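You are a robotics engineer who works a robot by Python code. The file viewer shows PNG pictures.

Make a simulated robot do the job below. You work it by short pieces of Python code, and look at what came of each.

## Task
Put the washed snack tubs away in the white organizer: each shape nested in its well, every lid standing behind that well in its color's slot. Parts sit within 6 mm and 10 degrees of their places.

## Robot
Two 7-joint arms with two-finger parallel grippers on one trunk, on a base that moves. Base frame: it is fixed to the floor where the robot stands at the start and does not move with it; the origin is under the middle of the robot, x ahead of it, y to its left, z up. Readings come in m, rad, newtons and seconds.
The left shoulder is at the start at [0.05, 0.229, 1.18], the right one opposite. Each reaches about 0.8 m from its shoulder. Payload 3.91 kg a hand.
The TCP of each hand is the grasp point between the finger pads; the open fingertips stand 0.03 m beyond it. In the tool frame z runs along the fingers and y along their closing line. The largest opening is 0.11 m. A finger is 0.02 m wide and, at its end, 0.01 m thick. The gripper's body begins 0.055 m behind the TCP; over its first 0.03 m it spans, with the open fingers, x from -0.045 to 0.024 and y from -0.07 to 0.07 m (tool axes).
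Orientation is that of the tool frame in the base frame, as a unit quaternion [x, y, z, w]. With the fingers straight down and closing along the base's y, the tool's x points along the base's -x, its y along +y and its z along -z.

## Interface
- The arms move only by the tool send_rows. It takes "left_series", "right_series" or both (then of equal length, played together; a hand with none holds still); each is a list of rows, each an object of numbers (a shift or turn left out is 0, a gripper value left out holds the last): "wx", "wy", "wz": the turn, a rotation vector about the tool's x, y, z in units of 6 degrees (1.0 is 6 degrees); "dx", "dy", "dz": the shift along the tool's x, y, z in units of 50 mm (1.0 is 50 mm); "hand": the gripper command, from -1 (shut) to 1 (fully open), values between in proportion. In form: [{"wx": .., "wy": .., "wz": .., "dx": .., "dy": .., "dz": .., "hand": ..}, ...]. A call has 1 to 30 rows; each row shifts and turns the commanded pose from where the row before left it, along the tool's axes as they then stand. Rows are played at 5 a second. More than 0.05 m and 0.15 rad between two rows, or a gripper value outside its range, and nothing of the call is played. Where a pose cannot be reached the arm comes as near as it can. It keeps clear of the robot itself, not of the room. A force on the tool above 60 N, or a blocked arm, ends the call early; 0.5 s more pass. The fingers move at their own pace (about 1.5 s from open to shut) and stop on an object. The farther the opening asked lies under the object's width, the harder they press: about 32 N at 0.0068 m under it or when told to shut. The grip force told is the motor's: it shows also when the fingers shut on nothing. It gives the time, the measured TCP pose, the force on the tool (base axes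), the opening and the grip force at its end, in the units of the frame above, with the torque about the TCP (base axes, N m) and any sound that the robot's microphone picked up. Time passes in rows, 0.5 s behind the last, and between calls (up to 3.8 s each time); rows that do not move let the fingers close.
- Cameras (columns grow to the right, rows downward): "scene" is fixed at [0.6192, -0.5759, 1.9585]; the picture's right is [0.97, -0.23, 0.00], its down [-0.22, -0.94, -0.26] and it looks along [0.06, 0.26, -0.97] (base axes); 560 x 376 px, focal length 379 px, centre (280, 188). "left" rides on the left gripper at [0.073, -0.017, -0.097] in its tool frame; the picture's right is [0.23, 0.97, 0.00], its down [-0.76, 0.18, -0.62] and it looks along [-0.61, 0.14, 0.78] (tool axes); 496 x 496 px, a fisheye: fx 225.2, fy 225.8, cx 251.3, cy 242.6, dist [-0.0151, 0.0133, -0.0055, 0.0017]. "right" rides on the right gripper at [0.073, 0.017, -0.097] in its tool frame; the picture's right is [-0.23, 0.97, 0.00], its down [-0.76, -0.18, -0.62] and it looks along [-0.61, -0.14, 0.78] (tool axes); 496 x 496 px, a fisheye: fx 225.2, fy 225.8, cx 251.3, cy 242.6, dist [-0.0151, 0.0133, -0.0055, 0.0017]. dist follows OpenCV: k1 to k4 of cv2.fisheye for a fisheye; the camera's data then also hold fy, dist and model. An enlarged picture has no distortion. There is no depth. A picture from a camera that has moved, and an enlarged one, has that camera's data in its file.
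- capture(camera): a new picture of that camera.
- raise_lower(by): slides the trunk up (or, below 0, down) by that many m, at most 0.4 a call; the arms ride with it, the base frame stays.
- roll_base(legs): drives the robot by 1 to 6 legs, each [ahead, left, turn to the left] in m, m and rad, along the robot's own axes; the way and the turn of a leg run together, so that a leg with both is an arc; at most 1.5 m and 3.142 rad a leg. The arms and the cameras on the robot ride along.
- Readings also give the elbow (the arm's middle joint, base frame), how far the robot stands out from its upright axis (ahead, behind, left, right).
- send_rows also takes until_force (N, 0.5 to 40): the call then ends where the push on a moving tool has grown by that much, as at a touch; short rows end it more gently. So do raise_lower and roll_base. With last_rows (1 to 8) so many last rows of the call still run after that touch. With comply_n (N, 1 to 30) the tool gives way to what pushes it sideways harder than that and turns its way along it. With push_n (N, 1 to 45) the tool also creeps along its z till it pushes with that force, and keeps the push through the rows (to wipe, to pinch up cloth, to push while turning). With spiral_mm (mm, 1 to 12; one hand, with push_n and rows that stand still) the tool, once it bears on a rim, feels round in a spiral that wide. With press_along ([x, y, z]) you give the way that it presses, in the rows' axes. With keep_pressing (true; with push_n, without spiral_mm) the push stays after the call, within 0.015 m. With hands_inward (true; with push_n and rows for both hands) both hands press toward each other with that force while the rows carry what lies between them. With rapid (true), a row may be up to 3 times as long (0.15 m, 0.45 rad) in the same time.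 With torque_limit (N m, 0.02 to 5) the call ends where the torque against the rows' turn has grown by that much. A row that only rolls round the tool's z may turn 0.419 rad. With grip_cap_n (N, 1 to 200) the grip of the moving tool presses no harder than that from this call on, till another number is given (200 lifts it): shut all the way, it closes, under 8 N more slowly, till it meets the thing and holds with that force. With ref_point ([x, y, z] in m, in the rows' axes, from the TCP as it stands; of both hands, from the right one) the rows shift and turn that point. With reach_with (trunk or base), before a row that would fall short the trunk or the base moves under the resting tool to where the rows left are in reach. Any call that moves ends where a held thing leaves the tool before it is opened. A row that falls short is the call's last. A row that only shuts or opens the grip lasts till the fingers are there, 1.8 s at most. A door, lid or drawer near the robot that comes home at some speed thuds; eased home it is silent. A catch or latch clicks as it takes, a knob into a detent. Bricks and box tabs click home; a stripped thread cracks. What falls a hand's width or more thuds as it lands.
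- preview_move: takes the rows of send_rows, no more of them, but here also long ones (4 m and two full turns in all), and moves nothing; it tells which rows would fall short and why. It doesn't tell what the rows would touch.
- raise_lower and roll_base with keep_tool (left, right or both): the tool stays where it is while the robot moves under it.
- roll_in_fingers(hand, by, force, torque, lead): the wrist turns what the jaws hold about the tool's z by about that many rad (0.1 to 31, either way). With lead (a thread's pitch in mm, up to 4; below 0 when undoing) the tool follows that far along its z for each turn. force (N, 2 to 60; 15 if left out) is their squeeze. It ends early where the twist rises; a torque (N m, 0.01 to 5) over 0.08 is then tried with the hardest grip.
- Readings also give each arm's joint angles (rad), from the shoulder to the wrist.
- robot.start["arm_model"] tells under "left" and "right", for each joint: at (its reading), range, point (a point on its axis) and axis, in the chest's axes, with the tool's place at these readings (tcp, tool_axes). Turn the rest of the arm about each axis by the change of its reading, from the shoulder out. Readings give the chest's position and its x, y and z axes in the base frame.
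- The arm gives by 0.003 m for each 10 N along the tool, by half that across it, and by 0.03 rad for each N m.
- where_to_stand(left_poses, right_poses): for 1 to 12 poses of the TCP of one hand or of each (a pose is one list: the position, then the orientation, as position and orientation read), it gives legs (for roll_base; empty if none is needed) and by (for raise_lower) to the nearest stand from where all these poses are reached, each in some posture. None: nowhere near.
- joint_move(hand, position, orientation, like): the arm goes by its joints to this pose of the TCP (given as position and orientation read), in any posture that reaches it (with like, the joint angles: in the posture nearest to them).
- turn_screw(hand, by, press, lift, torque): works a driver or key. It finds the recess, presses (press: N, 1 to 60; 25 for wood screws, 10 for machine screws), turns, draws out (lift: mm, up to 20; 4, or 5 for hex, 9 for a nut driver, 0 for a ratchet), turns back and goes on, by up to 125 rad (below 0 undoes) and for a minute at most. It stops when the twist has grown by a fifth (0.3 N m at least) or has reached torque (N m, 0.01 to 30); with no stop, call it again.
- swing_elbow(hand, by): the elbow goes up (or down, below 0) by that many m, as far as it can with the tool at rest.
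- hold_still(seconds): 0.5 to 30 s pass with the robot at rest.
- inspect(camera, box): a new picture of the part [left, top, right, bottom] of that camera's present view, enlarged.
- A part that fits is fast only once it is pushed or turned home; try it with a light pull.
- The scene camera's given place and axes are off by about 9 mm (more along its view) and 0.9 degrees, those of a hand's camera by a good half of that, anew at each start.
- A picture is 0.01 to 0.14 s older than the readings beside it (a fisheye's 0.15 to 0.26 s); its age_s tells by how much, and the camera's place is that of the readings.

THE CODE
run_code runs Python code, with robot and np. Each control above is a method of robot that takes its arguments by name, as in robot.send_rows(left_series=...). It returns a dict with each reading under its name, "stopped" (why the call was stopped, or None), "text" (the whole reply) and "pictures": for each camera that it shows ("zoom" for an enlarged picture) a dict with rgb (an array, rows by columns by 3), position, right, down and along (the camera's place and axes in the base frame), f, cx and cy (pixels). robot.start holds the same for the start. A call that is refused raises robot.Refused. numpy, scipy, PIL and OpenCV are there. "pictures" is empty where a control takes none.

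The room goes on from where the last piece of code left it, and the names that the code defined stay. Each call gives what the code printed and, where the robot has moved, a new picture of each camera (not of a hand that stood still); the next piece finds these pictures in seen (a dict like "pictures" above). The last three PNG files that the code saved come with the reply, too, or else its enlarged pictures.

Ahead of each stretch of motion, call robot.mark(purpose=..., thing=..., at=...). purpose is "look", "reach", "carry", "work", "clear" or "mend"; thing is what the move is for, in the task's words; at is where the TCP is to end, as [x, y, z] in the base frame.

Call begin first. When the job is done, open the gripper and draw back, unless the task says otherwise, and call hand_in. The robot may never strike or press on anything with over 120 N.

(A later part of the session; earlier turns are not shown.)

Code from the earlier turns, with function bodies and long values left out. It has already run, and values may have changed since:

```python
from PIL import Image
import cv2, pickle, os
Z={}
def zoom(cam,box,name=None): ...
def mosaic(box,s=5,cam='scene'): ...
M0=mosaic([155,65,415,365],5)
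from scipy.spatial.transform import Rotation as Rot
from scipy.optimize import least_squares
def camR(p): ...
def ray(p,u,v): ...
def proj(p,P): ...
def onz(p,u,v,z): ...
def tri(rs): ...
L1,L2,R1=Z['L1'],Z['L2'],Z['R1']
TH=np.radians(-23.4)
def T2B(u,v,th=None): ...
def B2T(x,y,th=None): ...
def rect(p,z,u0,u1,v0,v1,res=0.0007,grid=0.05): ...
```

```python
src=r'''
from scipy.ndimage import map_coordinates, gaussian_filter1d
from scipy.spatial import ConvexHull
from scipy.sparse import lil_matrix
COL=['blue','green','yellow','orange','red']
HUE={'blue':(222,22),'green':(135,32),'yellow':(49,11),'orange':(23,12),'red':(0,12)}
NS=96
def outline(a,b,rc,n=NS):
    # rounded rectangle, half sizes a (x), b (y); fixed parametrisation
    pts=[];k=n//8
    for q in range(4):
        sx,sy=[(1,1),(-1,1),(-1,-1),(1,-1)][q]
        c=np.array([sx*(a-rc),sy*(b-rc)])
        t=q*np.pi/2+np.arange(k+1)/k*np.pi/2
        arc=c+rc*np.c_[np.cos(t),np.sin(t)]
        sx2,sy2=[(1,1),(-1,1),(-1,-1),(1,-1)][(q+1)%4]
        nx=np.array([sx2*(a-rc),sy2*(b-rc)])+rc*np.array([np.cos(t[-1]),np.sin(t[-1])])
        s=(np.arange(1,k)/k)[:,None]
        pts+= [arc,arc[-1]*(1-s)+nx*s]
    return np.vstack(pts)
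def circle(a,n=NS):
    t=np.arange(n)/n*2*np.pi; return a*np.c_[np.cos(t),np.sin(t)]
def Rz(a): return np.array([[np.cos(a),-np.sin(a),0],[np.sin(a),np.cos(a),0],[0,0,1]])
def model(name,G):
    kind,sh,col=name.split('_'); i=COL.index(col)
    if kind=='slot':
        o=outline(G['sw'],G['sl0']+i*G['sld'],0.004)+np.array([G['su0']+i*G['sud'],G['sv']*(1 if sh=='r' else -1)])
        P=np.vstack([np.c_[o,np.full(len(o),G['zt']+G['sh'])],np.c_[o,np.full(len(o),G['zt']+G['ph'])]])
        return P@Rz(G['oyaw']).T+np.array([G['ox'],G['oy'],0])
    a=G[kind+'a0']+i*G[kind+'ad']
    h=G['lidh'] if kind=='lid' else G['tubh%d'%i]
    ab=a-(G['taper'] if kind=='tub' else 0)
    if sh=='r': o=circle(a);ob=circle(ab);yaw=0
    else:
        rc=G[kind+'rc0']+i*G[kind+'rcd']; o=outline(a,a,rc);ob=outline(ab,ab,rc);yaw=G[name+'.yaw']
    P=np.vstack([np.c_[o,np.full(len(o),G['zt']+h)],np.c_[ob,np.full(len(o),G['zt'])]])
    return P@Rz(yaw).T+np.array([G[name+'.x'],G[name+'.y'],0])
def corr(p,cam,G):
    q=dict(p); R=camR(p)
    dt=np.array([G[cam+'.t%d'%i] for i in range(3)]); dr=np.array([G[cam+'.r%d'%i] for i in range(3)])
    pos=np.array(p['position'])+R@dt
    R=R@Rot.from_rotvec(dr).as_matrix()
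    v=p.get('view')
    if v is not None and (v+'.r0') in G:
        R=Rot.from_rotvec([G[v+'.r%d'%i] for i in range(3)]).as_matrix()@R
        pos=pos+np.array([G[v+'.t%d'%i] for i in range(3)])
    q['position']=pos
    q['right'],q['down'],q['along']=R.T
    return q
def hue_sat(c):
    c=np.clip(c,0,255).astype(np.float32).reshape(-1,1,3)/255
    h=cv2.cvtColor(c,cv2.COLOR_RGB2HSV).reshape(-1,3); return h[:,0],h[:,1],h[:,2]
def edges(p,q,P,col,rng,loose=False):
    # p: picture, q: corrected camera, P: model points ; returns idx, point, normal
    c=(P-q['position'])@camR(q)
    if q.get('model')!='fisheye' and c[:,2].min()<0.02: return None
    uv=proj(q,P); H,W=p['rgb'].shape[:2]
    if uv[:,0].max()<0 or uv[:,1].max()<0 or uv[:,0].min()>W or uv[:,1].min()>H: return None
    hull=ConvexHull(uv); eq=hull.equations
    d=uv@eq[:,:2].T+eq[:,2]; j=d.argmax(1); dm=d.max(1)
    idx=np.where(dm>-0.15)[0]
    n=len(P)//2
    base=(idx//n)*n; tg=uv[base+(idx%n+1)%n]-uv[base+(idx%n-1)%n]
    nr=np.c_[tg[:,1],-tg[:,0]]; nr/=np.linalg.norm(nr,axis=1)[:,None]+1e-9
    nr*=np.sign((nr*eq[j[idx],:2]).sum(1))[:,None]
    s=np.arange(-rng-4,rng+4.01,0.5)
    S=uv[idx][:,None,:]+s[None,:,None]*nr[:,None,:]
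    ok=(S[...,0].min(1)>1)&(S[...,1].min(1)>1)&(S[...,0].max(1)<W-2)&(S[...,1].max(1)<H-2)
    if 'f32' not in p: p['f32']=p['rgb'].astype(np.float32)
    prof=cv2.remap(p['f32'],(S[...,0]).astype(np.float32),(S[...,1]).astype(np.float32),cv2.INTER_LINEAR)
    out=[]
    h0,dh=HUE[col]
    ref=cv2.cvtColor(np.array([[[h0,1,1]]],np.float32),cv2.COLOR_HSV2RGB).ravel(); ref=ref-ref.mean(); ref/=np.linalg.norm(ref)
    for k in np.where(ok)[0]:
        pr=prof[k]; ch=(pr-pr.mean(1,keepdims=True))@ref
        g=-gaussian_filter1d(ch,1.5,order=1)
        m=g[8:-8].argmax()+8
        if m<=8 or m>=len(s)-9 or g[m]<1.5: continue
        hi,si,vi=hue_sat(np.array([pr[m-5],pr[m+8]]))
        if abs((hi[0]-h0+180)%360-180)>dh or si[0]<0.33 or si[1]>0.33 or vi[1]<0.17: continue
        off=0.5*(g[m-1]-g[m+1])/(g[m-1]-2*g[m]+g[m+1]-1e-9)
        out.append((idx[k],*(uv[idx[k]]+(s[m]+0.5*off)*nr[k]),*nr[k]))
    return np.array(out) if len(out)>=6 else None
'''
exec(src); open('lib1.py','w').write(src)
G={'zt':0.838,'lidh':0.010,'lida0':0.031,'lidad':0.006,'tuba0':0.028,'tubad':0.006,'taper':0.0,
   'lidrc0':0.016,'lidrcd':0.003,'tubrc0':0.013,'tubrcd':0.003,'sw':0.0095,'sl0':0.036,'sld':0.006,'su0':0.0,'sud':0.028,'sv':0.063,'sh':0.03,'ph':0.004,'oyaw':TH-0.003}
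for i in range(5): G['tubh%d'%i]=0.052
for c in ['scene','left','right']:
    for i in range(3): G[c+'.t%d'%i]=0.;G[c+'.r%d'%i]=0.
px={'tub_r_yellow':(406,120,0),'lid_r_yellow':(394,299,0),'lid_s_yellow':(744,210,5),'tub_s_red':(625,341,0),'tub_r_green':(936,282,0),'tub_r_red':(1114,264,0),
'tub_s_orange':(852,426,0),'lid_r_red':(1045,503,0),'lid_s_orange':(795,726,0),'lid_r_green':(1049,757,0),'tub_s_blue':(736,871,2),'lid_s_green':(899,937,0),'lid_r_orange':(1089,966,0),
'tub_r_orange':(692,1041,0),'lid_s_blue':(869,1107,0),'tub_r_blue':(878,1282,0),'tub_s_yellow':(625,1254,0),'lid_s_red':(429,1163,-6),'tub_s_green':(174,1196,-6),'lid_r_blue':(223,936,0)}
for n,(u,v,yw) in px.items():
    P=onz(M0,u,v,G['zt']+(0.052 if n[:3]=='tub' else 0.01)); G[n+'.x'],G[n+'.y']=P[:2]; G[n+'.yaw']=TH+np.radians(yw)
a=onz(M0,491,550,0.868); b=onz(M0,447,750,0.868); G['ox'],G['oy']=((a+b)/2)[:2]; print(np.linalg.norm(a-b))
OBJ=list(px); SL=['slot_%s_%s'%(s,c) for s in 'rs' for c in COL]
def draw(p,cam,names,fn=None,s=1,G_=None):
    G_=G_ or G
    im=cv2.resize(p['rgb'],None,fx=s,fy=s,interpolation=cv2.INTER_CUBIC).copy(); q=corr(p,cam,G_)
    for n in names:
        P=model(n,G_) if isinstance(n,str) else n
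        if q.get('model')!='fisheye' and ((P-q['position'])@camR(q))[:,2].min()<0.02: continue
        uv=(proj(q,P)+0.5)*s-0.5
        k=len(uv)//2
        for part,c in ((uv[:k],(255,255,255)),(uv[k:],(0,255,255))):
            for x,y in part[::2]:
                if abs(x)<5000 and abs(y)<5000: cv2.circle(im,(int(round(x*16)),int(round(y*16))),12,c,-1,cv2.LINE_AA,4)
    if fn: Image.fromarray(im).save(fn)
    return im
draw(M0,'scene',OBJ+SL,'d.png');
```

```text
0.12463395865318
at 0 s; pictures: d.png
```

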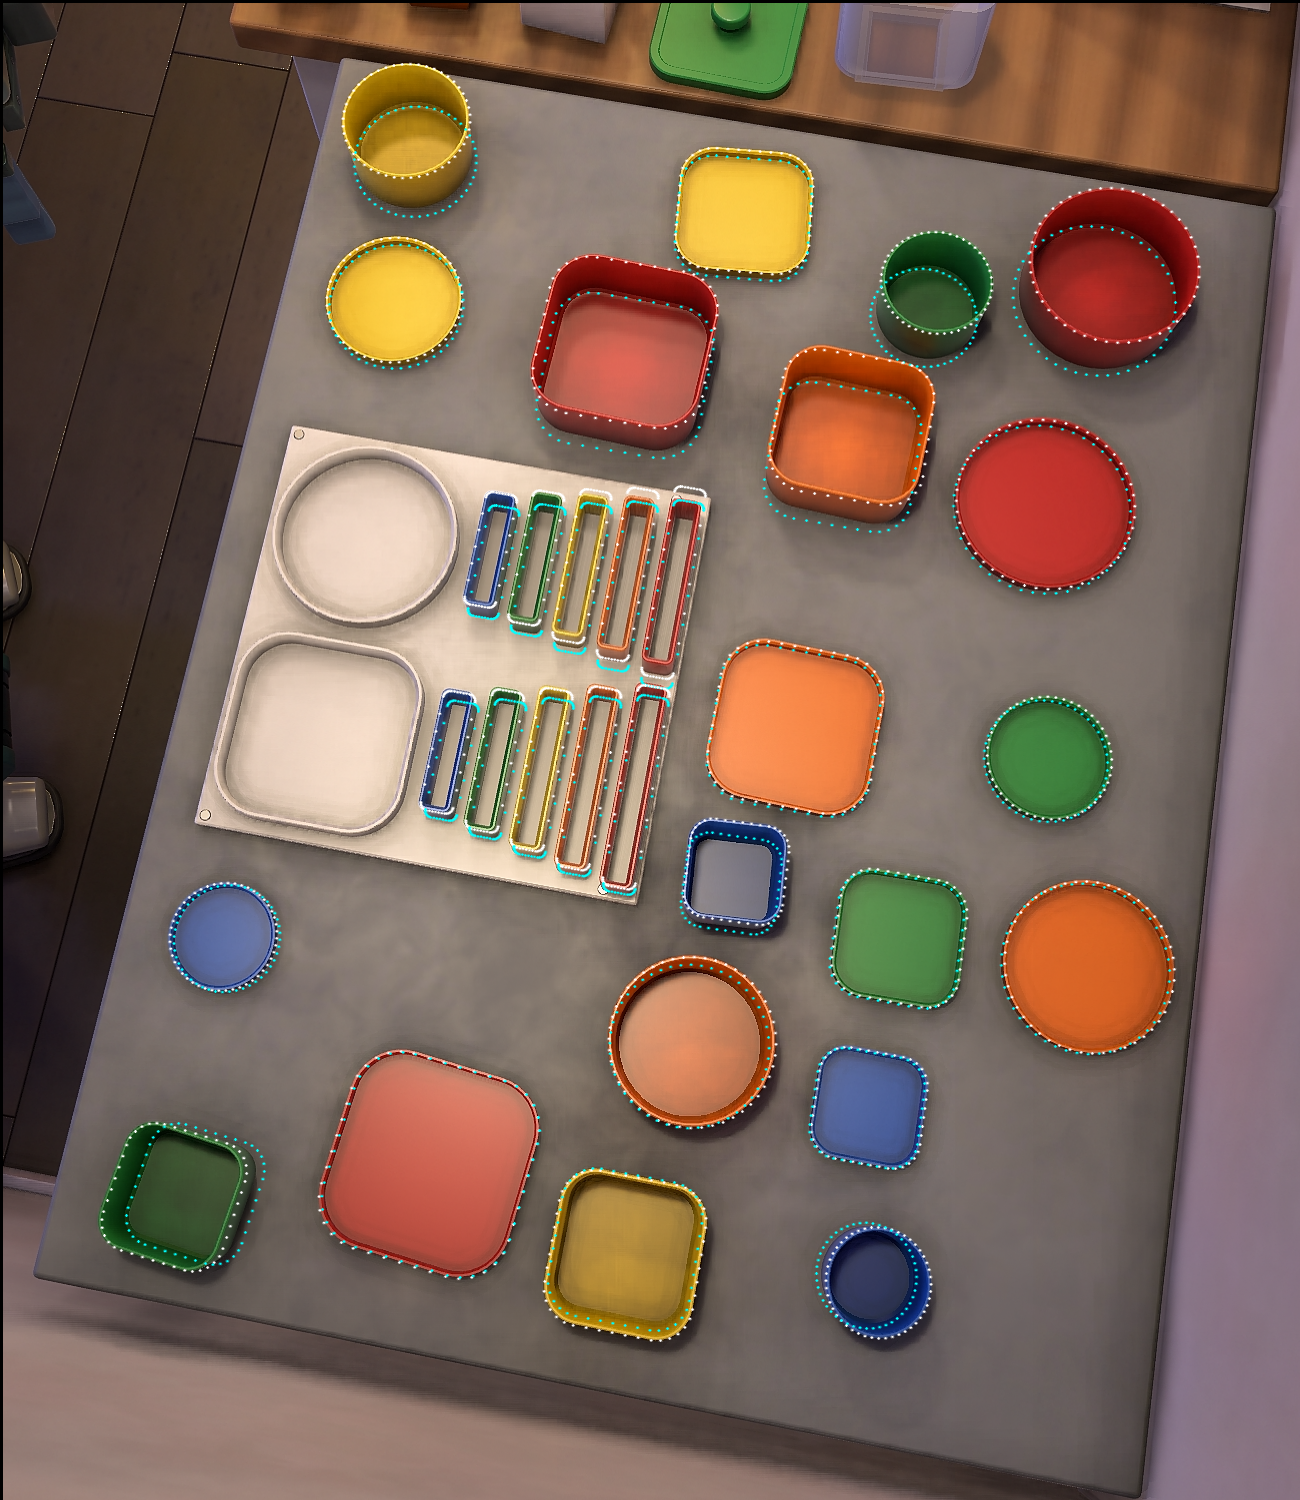

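```python
src2=r'''
NV=[0]
def fmosaic(cam,box=(0,0,496,400),s=3,tile=140):
    p=dict(robot.capture(camera=cam)['pictures'][cam])
    x0,y0,x1,y1=box; W,H=int((x1-x0)*s),int((y1-y0)*s)
    q=dict(p); q['f']=p['f']*s; q['fy']=p['fy']*s; q['cx']=(p['cx']-x0)*s-0.5; q['cy']=(p['cy']-y0)*s-0.5
    U,V=np.meshgrid(np.arange(W),np.arange(H))
    x=(U-q['cx'])/q['f']; y=(V-q['cy'])/q['fy']; td=np.hypot(x,y)+1e-9; k=p['dist']; t=td.copy()
    for i in range(6): t=td/(1+k[0]*t**2+k[1]*t**4+k[2]*t**6+k[3]*t**8)
    X=np.tan(t)*x/td; Y=np.tan(t)*y/td
    out=np.zeros((H,W,3),np.float32); wt=np.zeros((H,W),np.float32)
    nx=int(np.ceil((x1-x0)/tile-1e-6)); ny=int(np.ceil((y1-y0)/tile-1e-6))
    for j in range(ny):
        for i in range(nx):
            b=[x0+(x1-x0)*i/nx-4,y0+(y1-y0)*j/ny-4,x0+(x1-x0)*(i+1)/nx+4,y0+(y1-y0)*(j+1)/ny+4]
            b=[float(np.clip(v,0,496)) for v in b]
            try: z=zoom(cam,b)
            except robot.Refused as e: continue
            mx=(z['cx']-0.5+z['f']*X).astype(np.float32); my=(z['cy']-0.5+z['f']*Y).astype(np.float32)
            m=((mx>1)&(mx<494)&(my>1)&(my<494)&(t<1.4)).astype(np.float32)*z['f']**4/1e10
            out+=cv2.remap(z['rgb'].astype(np.float32),mx,my,cv2.INTER_LINEAR)*m[...,None]; wt+=m
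    base=cv2.remap(p['rgb'],((U+0.5)/s+x0-0.5).astype(np.float32),((V+0.5)/s+y0-0.5).astype(np.float32),cv2.INTER_CUBIC).astype(np.float32)
    out=np.where(wt[...,None]>0,out/np.maximum(wt,1e-12)[...,None],base)
    q['rgb']=out.clip(0,255).astype(np.uint8); q['cam']=cam
    return q
def fit(views,free,prior,rng,points=(),iters=2,verbose=True,G_=None):
    # views: list of (picture, cam, names); prior: key->(mean,sd)
    G_=G if G_ is None else G_
    for it in range(iters):
        obs=[]
        for vi,(p,cam,names) in enumerate(views):
            q=corr(p,cam,G_)
            for n in names:
                e=edges(p,q,model(n,G_),n.split('_')[2],rng)
                if e is not None: obs.append((vi,n,e))
        def res(x,split=False):
            g=dict(G_); g.update(zip(free,x)); r=[]; qs=[corr(p,cam,g) for p,cam,_ in views]; ms={}
            for vi,n,e in obs:
                if n not in ms: ms[n]=model(n,g)
                uv=proj(qs[vi],ms[n][e[:,0].astype(int)])
                r.append(((uv-e[:,1:3])*e[:,3:5]).sum(1)/1.5)
            if split: return r
            for p,cam,key,u,v in points:
                P=key(g) if callable(key) else np.array([g[key+'.x'],g[key+'.y'],g['zt']+(g['ph'] if key[0]=='S' else 0)])
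                r.append((proj(corr(p,cam,g),P)[0]-[u,v])/1.5)
            r=np.concatenate(r); r=np.sign(r)*np.sqrt(2*np.log1p(r*r))
            return np.r_[r,[(g[k]-prior[k][0])/prior[k][1] for k in free if k in prior]]
        x0=np.array([G_[k] for k in free])
        s=least_squares(res,x0,x_scale=0.001,diff_step=None,max_nfev=15)
        G_.update(zip(free,s.x))
    rr=res(s.x,True)
    if verbose:
        for vi in range(len(views)):
            a=[r for (v,n,e),r in zip(obs,rr) if v==vi]
            if a: a=np.concatenate(a)*1.5; print('view',vi,len(a),'median px %.2f'%np.median(abs(a)),end='; ')
        print()
    fit.obs=obs; fit.rr=rr
    try: fit.sd=dict(zip(free,np.sqrt(np.diag(np.linalg.pinv(s.jac.T@s.jac)))))
    except Exception: pass
'''
exec(src2); open('lib2.py','w').write(src2)
src=src.replace("G['sl0']+i*G['sld']","G[name+'.l']"); exec(src); open('lib1.py','w').write(src)
for n in SL:
    i=COL.index(n.split('_')[2]); G[n+'.l']=0.036+i*(0.006 if n[5]=='s' else 0.0043)
HL0=fmosaic('left',(0,60,400,330)); HR0=fmosaic('right',(190,180,496,330))
G['taper']=0.003; G['tuba0']=0.0275;G['lida0']=0.0305;G['lidh']=0.009
pts=[(M0,'scene','S1',299,434),(L2,'left','S1',291.5/2,163/2),(L1,'left','S1',941/2,662/2),(M0,'scene','S2',205,815),(L1,'left','S2',381/2,315/2),(R1,'right','S2',676/2,453/2),
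(M0,'scene','C1',341,60),(L2,'left','C1',924/2,458/2),(M0,'scene','C2',34,1277),(R1,'right','C2',70/2,279/2)]
for k,(x,y) in {'S1':(.5154,-.1215),'S2':(.418,-.345),'C1':(.5925,.147),'C2':(.279,-.578)}.items(): G[k+'.x'],G[k+'.y']=x,y
prior={}
for c in ['scene','left','right']:
    for i in range(3):
        prior[c+'.t%d'%i]=(0,(0.005 if i<2 else 0.008) if c=='scene' else 0.003); prior[c+'.r%d'%i]=(0,0.009 if c=='scene' else 0.005)
CAMK=list(prior)
OK_=[n+s for n in OBJ for s in ('.x','.y')]+[n+'.yaw' for n in OBJ if n[4]=='s']
SHK=['lidh','lida0','lidad','tuba0','tubad','taper','lidrc0','lidrcd','tubrc0','tubrcd']+['tubh%d'%i for i in range(5)]
ORK=['ox','oy','oyaw','sw','sud','sv','sh']+[n+'.l' for n in SL]
PK=[k+s for k in ['S1','S2','C1','C2'] for s in ('.x','.y')]
for k in OK_+SHK+ORK+PK+['zt']: prior[k]=(G[k],0.02 if 'yaw' not in k else 0.1)
import time; t=time.time()
fit([(M0,'scene',OBJ+SL)],OK_+ORK+SHK,prior,6,iters=1)
views=[(M0,'scene',OBJ+SL),(HL0,'left',OBJ+SL),(HR0,'right',OBJ)]
fit(views,OK_+ORK+SHK+CAMK+PK+['zt'],prior,10,pts,iters=2)
print(time.time()-t)
print({k:round(G[k],4) for k in SHK+ORK+CAMK+['zt']})
draw(HL0,'left',OBJ+SL,'d.png');draw(HR0,'right',OBJ+SL,'d2.png');
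```

```text
view 0 2343 median px 0.17; 
view 0 2505 median px 0.28; view 1 1161 median px 0.57; view 2 306 median px 0.45; 
132.8690321445465
{'lidh': np.float64(0.0058), 'lida0': np.float64(0.0308), 'lidad': np.float64(0.006), 'tuba0': np.float64(0.0277), 'tubad': np.float64(0.0062), 'taper': np.float64(0.0012), 'lidrc0': np.float64(0.0156), 'lidrcd': np.float64(0.0034), 'tubrc0': np.float64(0.0132), 'tubrcd': np.float64(0.0032), 'tubh0': np.float64(0.0426), 'tubh1': np.float64(0.0427), 'tubh2': np.float64(0.0425), 'tubh3': np.float64(0.0422), 'tubh4': np.float64(0.0416), 'ox': np.float64(0.5854), 'oy': np.float64(-0.2848), 'oyaw': np.float64(-0.4067), 'sw': np.float64(0.0089), 'sud': np.float64(0.0277), 'sv': np.float64(0.0625), 'sh': np.float64(0.0334), 'slot_r_blue.l': np.float64(0.034), 'slot_r_green.l': np.float64(0.0386), 'slot_r_yellow.l': np.float64(0.0433), 'slot_r_orange.l': np.float64(0.047), 'slot_r_red.l': np.float64(0.0501), 'slot_s_blue.l': np.float64(0.035), 'slot_s_green.l': np.float64(0.041), 'slot_s_yellow.l': np.float64(0.0474), 'slot_s_orange.l': np.float64(0.0534), 'slot_s_red.l': np.float64(0.0595), 'scene.t0': np.float64(-0.001), 'scene.r0': np.float64(0.0084), 'scene.t1': np.float64(0.0075), 'scene.r1': np.float64(-0.0051), 'scene.t2': np.float64(-0.0021), 'scene.r2': np.float64(-0.0082), 'left.t0': np.float64(0.0016), 'left.r0': np.float64(0.0035), 'left.t1': np.float64(0.0), 'left.r1': np.float64(-0.0054), 'left.t2': np.float64(0.0022), 'left.r2': np.float64(0.0079), 'right.t0': np.float64(-0.0005), 'right.r0': np.float64(0.0101), 'right.t1': np.float64(0.0039), 'right.r1': np.float64(0.0013), 'right.t2': np.float64(0.0007), 'right.r2': np.float64(-0.0053), 'zt': np.float64(0.8475)}
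at 0 s; pictures: d.png, d2.png
```

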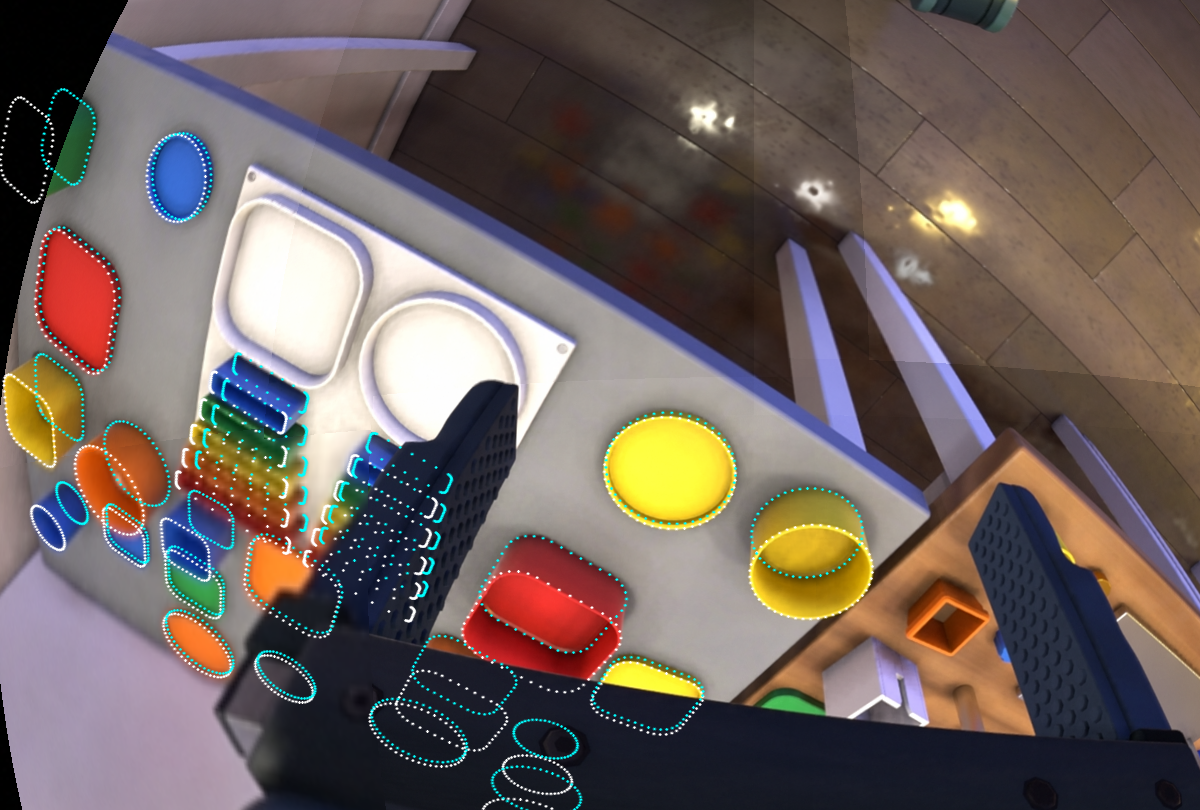

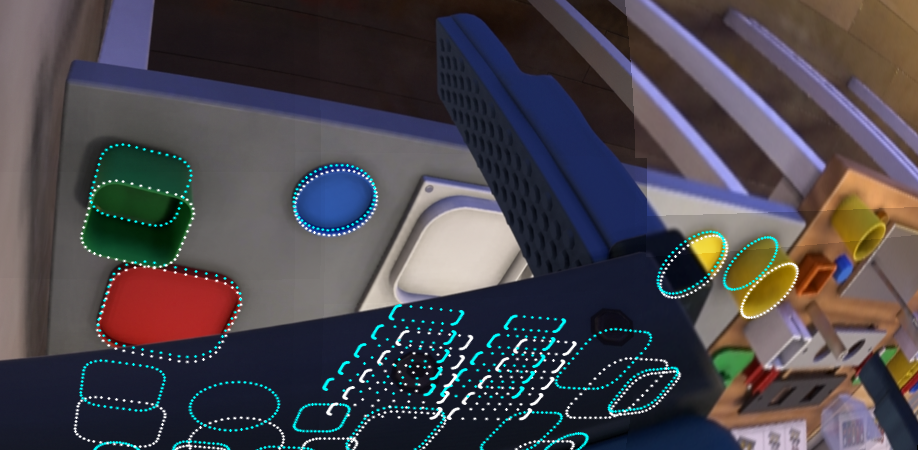

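```python
print(os.cpu_count())
a=zoom('left',[42,98,78,140],'La'); b=zoom('left',[195,190,252,243],'Lb'); c=zoom('right',[282,228,322,265],'Rc'); d=zoom('left',[58,205,108,262],'Ld')
ims=[draw(Z['La'],'left',['lid_r_blue'],s=1.4),draw(Z['Lb'],'left',['lid_r_yellow'],s=1.4),draw(Z['Rc'],'right',['lid_r_blue'],s=1.4),draw(Z['Ld'],'left',['lid_s_green','lid_s_blue','tub_s_blue'],s=1.4)]
Image.fromarray(np.vstack([np.hstack(ims[:2]),np.hstack(ims[2:])])).save('d.png')
TH=G['oyaw']
for n in OBJ: print(n, B2T(G[n+'.x'],G[n+'.y']), round(np.degrees(G[n+'.yaw']-TH),1))
print('org',B2T(G['ox'],G['oy']),'C',B2T(G['C1.x'],G['C1.y']),B2T(G['C2.x'],G['C2.y']))
```

```text
2
tub_r_yellow [0.5419 0.2971] -0.1
lid_r_yellow [0.5532 0.1918] -0.1
lid_s_yellow [0.762  0.2941] 5.6
tub_s_red [0.706  0.1747] -2.2
tub_r_green [0.8884 0.2479] -0.1
tub_r_red [0.9944 0.2793] -0.1
tub_s_orange [0.8507 0.1458] -2.9
lid_r_red [0.9781 0.1322] -0.1
lid_s_orange [ 0.8491 -0.0354] -1.7
lid_r_green [ 1.0004 -0.0265] -0.1
tub_s_blue [ 0.8275 -0.1327] 4.3
lid_s_green [ 0.9286 -0.1482] 1.1
lid_r_orange [ 1.0378 -0.144 ] -0.1
tub_r_orange [ 0.8192 -0.2297] -0.1
lid_s_blue [ 0.9252 -0.2452] -0.1
tub_r_blue [ 0.9395 -0.3355] -0.1
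tub_s_yellow [ 0.8041 -0.3461] -0.3
lid_s_red [ 0.6871 -0.3202] -5.7
tub_s_green [ 0.557  -0.3623] -6.5
lid_r_blue [ 0.5416 -0.2196] -0.1
org [ 0.6503 -0.0301] C [0.4799 0.3559] [ 0.4839 -0.4212]
at 0 s; pictures: d.png
```

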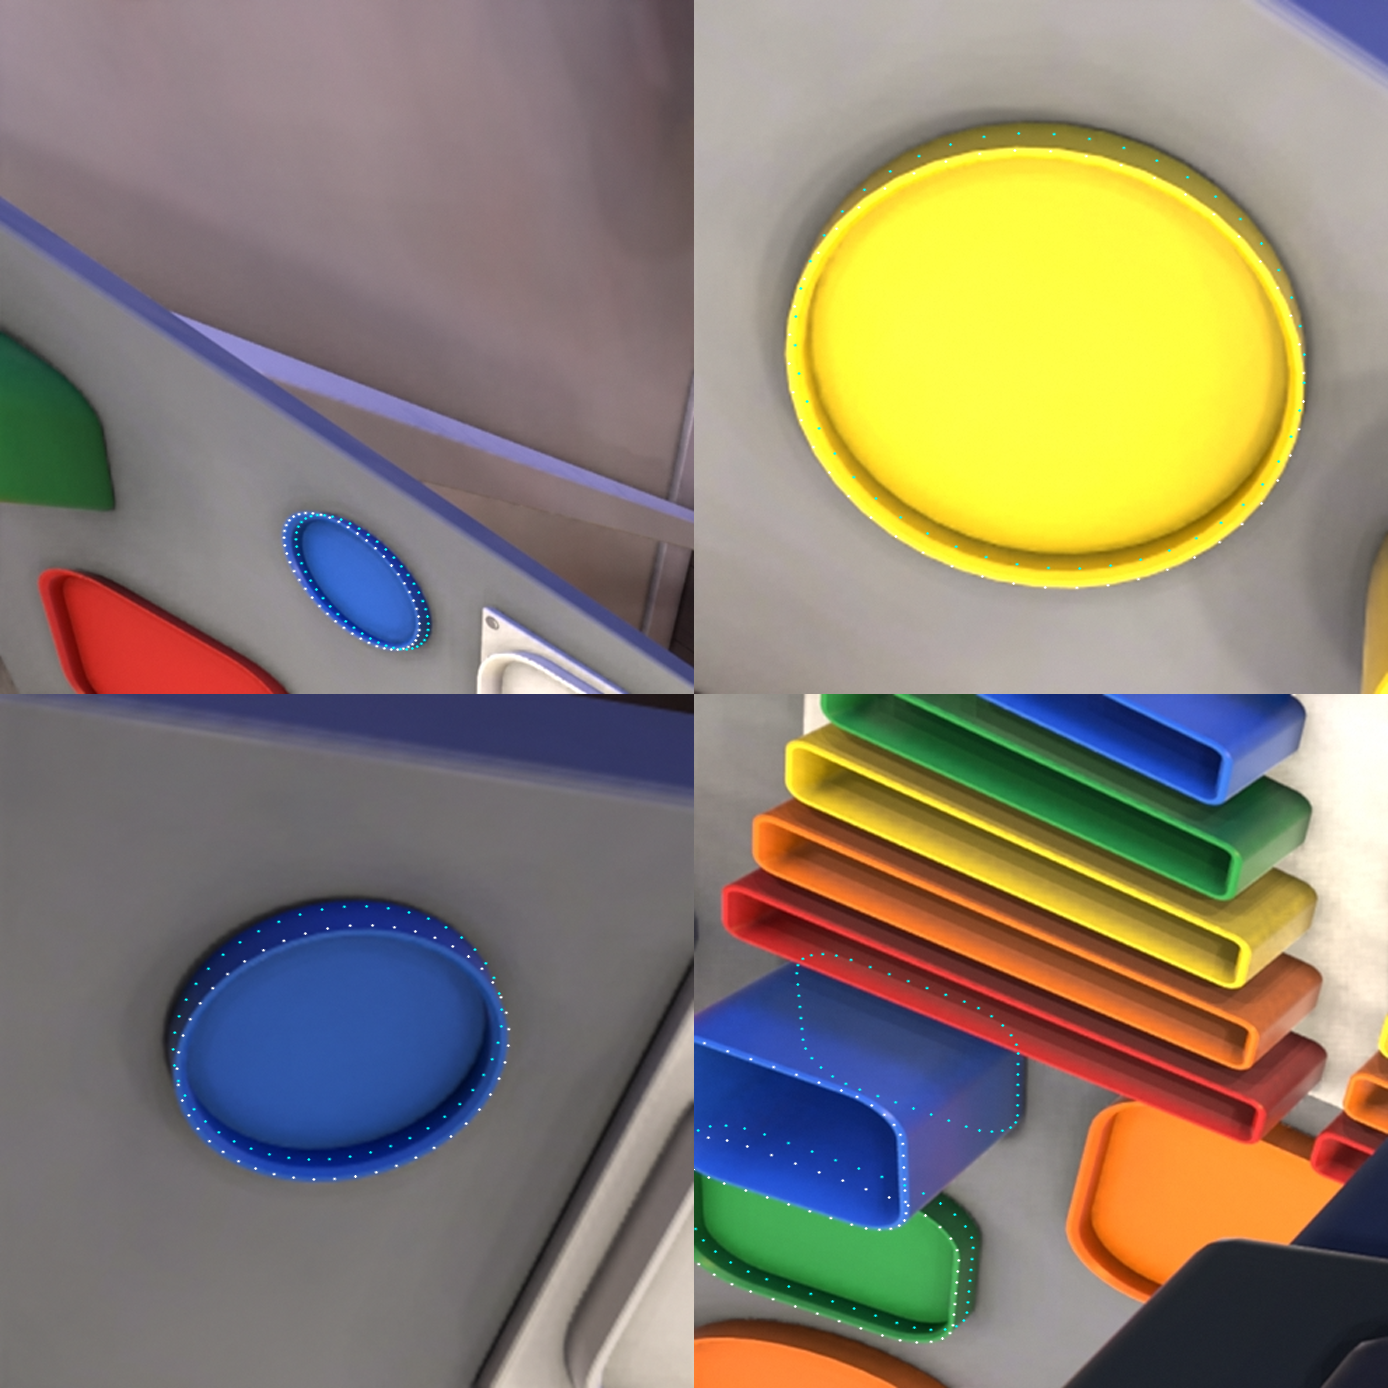

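```python
a=zoom('scene',[70,5,200,120],'Sa'); b=zoom('scene',[0,245,120,345],'Sb'); c=zoom('scene',[0,60,230,290],'Sc'); d=zoom('scene',[170,0,440,110],'Sd')
ims=[cv2.resize(Z[k]['rgb'],None,fx=1.4,fy=1.4,interpolation=cv2.INTER_CUBIC) for k in ['Sa','Sb','Sc','Sd']]
im=np.vstack([np.hstack(ims[:2]),np.hstack(ims[2:])])
im=(255*(im/255.)**0.7).astype(np.uint8)
Image.fromarray(im).save('d.png')
a=zoom('left',[150,0,400,130],'Le'); b=zoom('right',[280,0,480,160],'Re')
im=np.hstack([Z['Le']['rgb'],Z['Re']['rgb']]); im=(255*(im/255.)**0.7).astype(np.uint8)
Image.fromarray(cv2.resize(im,None,fx=1.4,fy=1.4)).save('d2.png')
```

```text
at 0 s; pictures: d.png, d2.png
```

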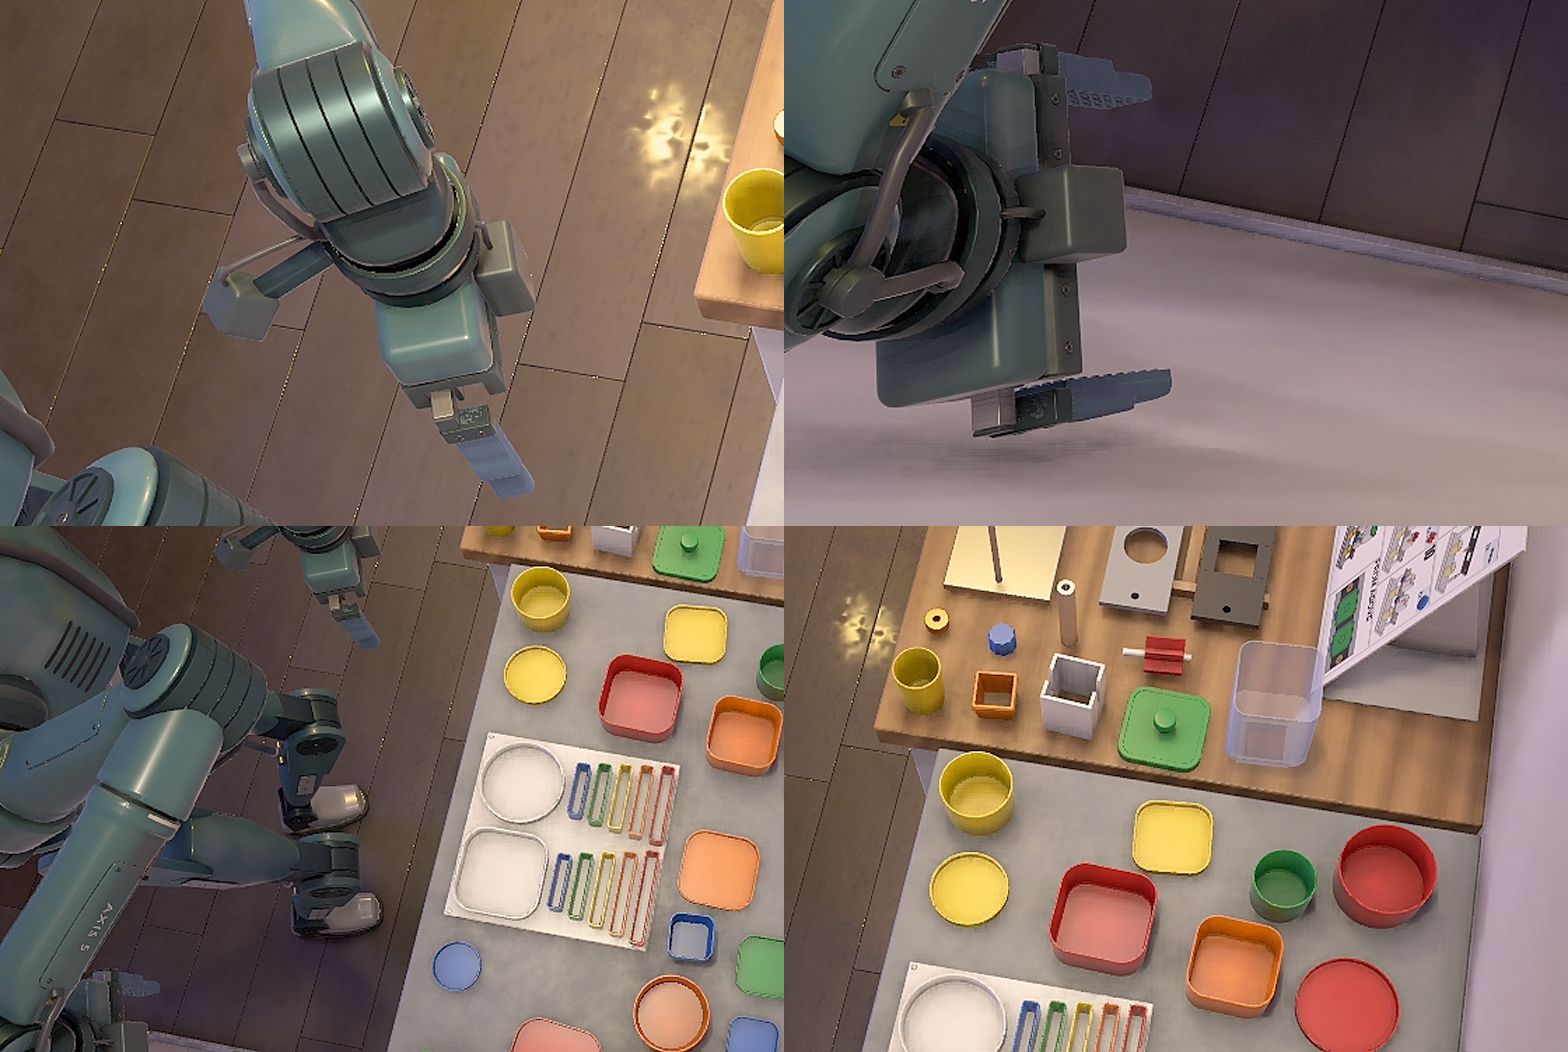

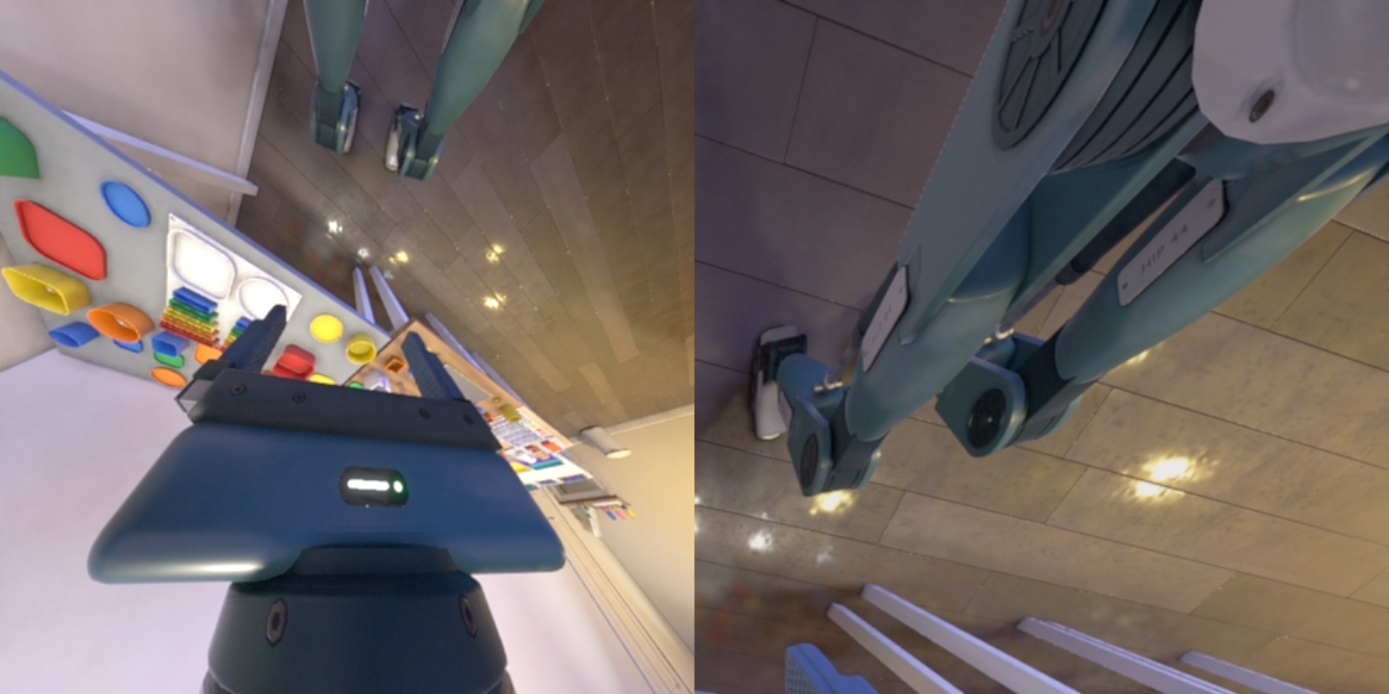

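```python
SC=corr(robot.start['pictures']['scene'],'scene',G)
for u,v in [(100,290),(160,300)]: print('baseboard',B2T(*onz(SC,u,v,0.0)[:2]),B2T(*onz(SC,u,v,0.08)[:2]))
Mc=corr(M0,'scene',G)
for u,v in [(0,1178),(50,1186),(0,1188),(50,1195)]: print('bb',B2T(*onz(Mc,u,v,0.0)[:2]),B2T(*onz(Mc,u,v,0.08)[:2]))
RC=corr(robot.start['pictures']['right'],'right',G)
for u,v in [(261,10),(246,70),(236,125)]: print('bbR',B2T(*onz(RC,u,v,0.0)[:2]),B2T(*onz(RC,u,v,0.08)[:2]))
Lc=corr(HL0,'left',G)
P,e=tri([ray(Mc,233,22),ray(Lc,1022,447)]); print('side table corner',B2T(*P[:2]),P[2],e)
print('far corners',B2T(*onz(Mc,1276,209,0.845)[:2]),B2T(*onz(Mc,1141,1497,0.845)[:2]))
def quat(R): return Rot.from_matrix(R).as_quat().tolist()
RD=np.diag([-1.,1,-1])
def poseT(u,v,z,yaw=0,tilt=0):
    R=Rz(TH+np.radians(yaw))@Rot.from_euler('y',-tilt,degrees=True).as_matrix()@RD
    return [*T2B(u,v).tolist(),z]+quat(R)
for tl in (0,30,45):
    r=robot.where_to_stand(left_poses=[poseT(0.994,0.23,0.89,0,tl),poseT(0.57,0.03,0.9)],right_poses=[poseT(0.94,-0.335,0.9,0,tl),poseT(0.57,-0.09,0.9)])
    print(tl,r)
r=robot.preview_move(left_series=[{'dx':-2,'dz':2}])
print(r)
r=robot.preview_move(left_series=[{'dx':-12,'dz':2}])
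print(r)
```

```text
baseboard [-0.0965 -0.438 ] [-0.06   -0.4321]
baseboard [ 0.2113 -0.4291] [ 0.2352 -0.4235]
bb [ 0.1877 -0.4365] [ 0.2126 -0.4306]
bb [ 0.2385 -0.4347] [ 0.2613 -0.4288]
bb [ 0.1903 -0.4456] [ 0.215  -0.4394]
bb [ 0.2407 -0.4429] [ 0.2635 -0.4368]
bbR [-0.2233 -0.4283] [-0.1919 -0.4254]
bbR [ 0.1356 -0.4373] [ 0.1436 -0.4339]
bbR [ 0.4436 -0.436 ] [ 0.4315 -0.4326]
side table corner [0.3998 0.3763] 0.8381028569295658 [0.0001, 0.0001]
far corners [1.1012 0.3611] [ 1.101  -0.4201]
0 {'stopped': None, 'text': 'legs: None\nby: None', 'legs': None, 'by': None, 'pictures': {}}
30 {'stopped': None, 'text': 'legs: [[0.3, -0.075, 0.0], [0.0, 0.0, -0.524]]\nby: -0.1', 'legs': [[0.3, -0.075, 0.0], [0.0, 0.0, -0.524]], 'by': -0.1, 'pictures': {}}
45 {'stopped': None, 'text': 'legs: [[0.3, -0.075, 0.0], [0.0, 0.0, -0.524]]\nby: -0.1', 'legs': [[0.3, -0.075, 0.0], [0.0, 0.0, -0.524]], 'by': -0.1, 'pictures': {}}
{'stopped': None, 'text': 'every row is in reach', 'every row is in reach': '', 'pictures': {}}
{'stopped': None, 'text': 'left hand would fall short: row 1 (row 1: the arm is stretched; short by 0.426 m and 0.0 rad; no clear posture reaches the last pose from here; it does with the base 0.6 m ahead and 0.0 to the left; with reach_with the robot looks for a place from which the rows are in reach)', 'left hand would fall short': 'row 1 (row 1: the arm is stretched; short by 0.426 m and 0.0 rad; no clear posture reaches the last pose from here; it does with the base 0.6 m ahead and 0.0 to the left; with reach_with the robot looks for a place from which the rows are in reach)', 'pictures': {}}
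at 0 s; pictures: scene
```

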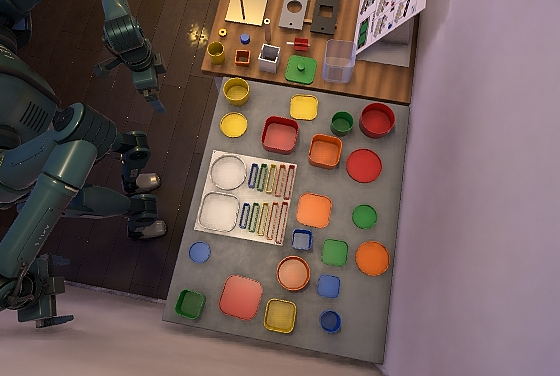

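```python
def stand_of(r):
    if r['legs'] is None: return None
    x,y,h=-0.0018,-0.0011,0.001
    for a,l,t in r['legs']:
        x+=a*np.cos(h)-l*np.sin(h); y+=a*np.sin(h)+l*np.cos(h); h+=t
    return B2T(x,y),round(np.degrees(h-TH),1),r['by']
for u in (0.88,0.92,0.96,1.0):
    r=robot.where_to_stand(left_poses=[poseT(u,0.25,0.89)],right_poses=[poseT(u,-0.2,0.89)])
    print(u,stand_of(r))
src3=r'''
AM={s:{k:np.array(v,float) for k,v in robot.start['arm_model'][s].items()} for s in ('left','right')}
for s in AM:
    AM[s]['axis']/=np.linalg.norm(AM[s]['axis'],axis=1)[:,None]
    u_,s_,vt_=np.linalg.svd(AM[s]['tool_axes'].T); AM[s]['R0']=u_@vt_
def rodr(a,t):
    K=np.array([[0,-a[2],a[1]],[a[2],0,-a[0]],[-a[1],a[0],0]]); return np.eye(3)+np.sin(t)*K+(1-np.cos(t))*K@K
def fk(side,q):
    m=AM[side]; R=np.eye(3); t=np.zeros(3); pts=[];ax=[]
    for i in range(7):
        p=m['point'][i];a=m['axis'][i]
        pts.append(R@p+t); ax.append(R@a)
        Ri=rodr(a,q[i]-m['at'][i]); t=R@(p-Ri@p)+t; R=R@Ri
    return R@m['tcp']+t,R@m['R0'],np.array(pts),np.array(ax)
def rv(R):
    v=np.array([R[2,1]-R[1,2],R[0,2]-R[2,0],R[1,0]-R[0,1]])/2; s=np.linalg.norm(v); c=(np.trace(R)-1)/2
    if s<1e-6: return v if c>0 else Rot.from_matrix(R).as_rotvec()
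    return v/s*np.arctan2(s,c)
'''
exec(src3); open('lib3.py','w').write(src3)
for s in AM:
    p,R,pts,ax=fk(s,np.zeros(7)); print(s,p);print(R);print(np.c_[pts,ax])
```

```text
0.88 (array([0.3039, 0.0484]), np.float64(8.3), -0.1)
0.92 None
0.96 None
1.0 None
left [ 0.0502  0.229  -0.8   ]
[[-1.     -0.      0.0001]
 [-0.      1.     -0.0001]
 [-0.0001 -0.0001 -1.    ]]
[[ 0.05    0.1646  0.      0.     -1.      0.    ]
 [ 0.05    0.229   0.      1.      0.     -0.0001]
 [ 0.05    0.229  -0.093   0.0001  0.      1.    ]
 [ 0.07    0.229  -0.31    0.0001 -1.      0.    ]
 [ 0.05    0.229  -0.406   0.      0.      1.    ]
 [ 0.0501  0.229  -0.61    0.0001 -1.      0.0001]
 [ 0.0501  0.229  -0.665  -0.0001  0.0001  1.    ]]
right [ 0.0501 -0.2291 -0.8001]
[[-1.     -0.0001  0.    ]
 [-0.0001  1.     -0.0002]
 [-0.     -0.0002 -1.    ]]
[[ 0.05   -0.1646  0.      0.     -1.      0.    ]
 [ 0.05   -0.229   0.     -1.      0.     -0.    ]
 [ 0.05   -0.2291 -0.093   0.     -0.     -1.    ]
 [ 0.0699 -0.229  -0.31    0.0001 -1.      0.0001]
 [ 0.05   -0.229  -0.4061  0.0001 -0.0002 -1.    ]
 [ 0.05   -0.2291 -0.6101  0.0001 -1.      0.0001]
 [ 0.0501 -0.2291 -0.6651  0.     -0.0002 -1.    ]]
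at 0 s; pictures: scene
```

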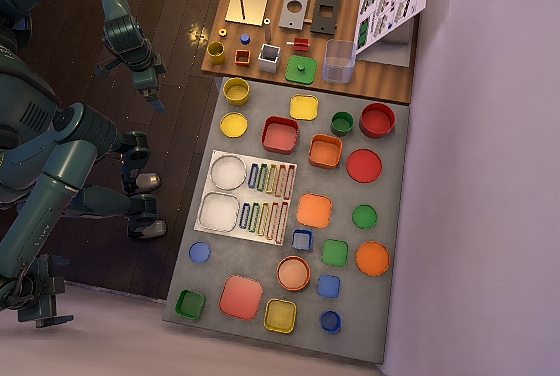

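```python
def poseof(r,s): return np.array(r[s+'_position'],float),Rot.from_quat(r[s+'_orientation']).as_matrix()
def boxpts(lo,hi):
    c=np.array([[x,y,z] for x in (lo[0],hi[0]) for y in (lo[1],hi[1]) for z in (lo[2],hi[2])])
    E=[(i,j) for i in range(8) for j in range(i) if bin(i^j).count('1')==1]
    return c,E
def drawboxes(p,cam,boxes,pos,R,s=2):
    im=cv2.resize(p['rgb'],None,fx=s,fy=s,interpolation=cv2.INTER_CUBIC); im=(255*(im/255.)**0.7).astype(np.uint8).copy(); q=corr(p,cam,G)
    for lo,hi in boxes:
        c,E=boxpts(lo,hi); uv=proj(q,c@R.T+pos)*s
        for i,j in E: cv2.line(im,tuple(int(v) for v in uv[i]),tuple(int(v) for v in uv[j]),(255,255,0),1,cv2.LINE_AA)
    return im
def HB(sy): return [((-0.01,0.055,0.0),(0.01,0.065,0.03)),((-0.01,-0.065,0.0),(0.01,-0.055,0.03)),((-0.024,-0.065,-0.11),(0.024,0.065,-0.055)),((-0.047,-0.016,-0.11),(-0.024,0.016,-0.07)),((0.068,sy*0.017-0.02,-0.125),(0.105,sy*0.017+0.02,-0.088))]
a=drawboxes(Z['Sa'],'scene',HB(-1),*poseof(robot.start,'left')); b=drawboxes(Z['Sb'],'scene',HB(1),*poseof(robot.start,'right'))
Image.fromarray(np.vstack([a,b])).save('d.png')
zoom('left',[255,230,345,320],'Lf'); zoom('right',[415,235,496,345],'Rf')
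Image.fromarray(cv2.resize(np.hstack([Z['Lf']['rgb'],Z['Rf']['rgb']]),None,fx=1.5,fy=1.5)).save('d2.png')
Image.fromarray(rect(Mc,0.865,0.49,0.80,-0.175,0.12,0.00025,0.02)).save('rect.png')
```

```text
at 0 s; pictures: d.png, d2.png, rect.png
```

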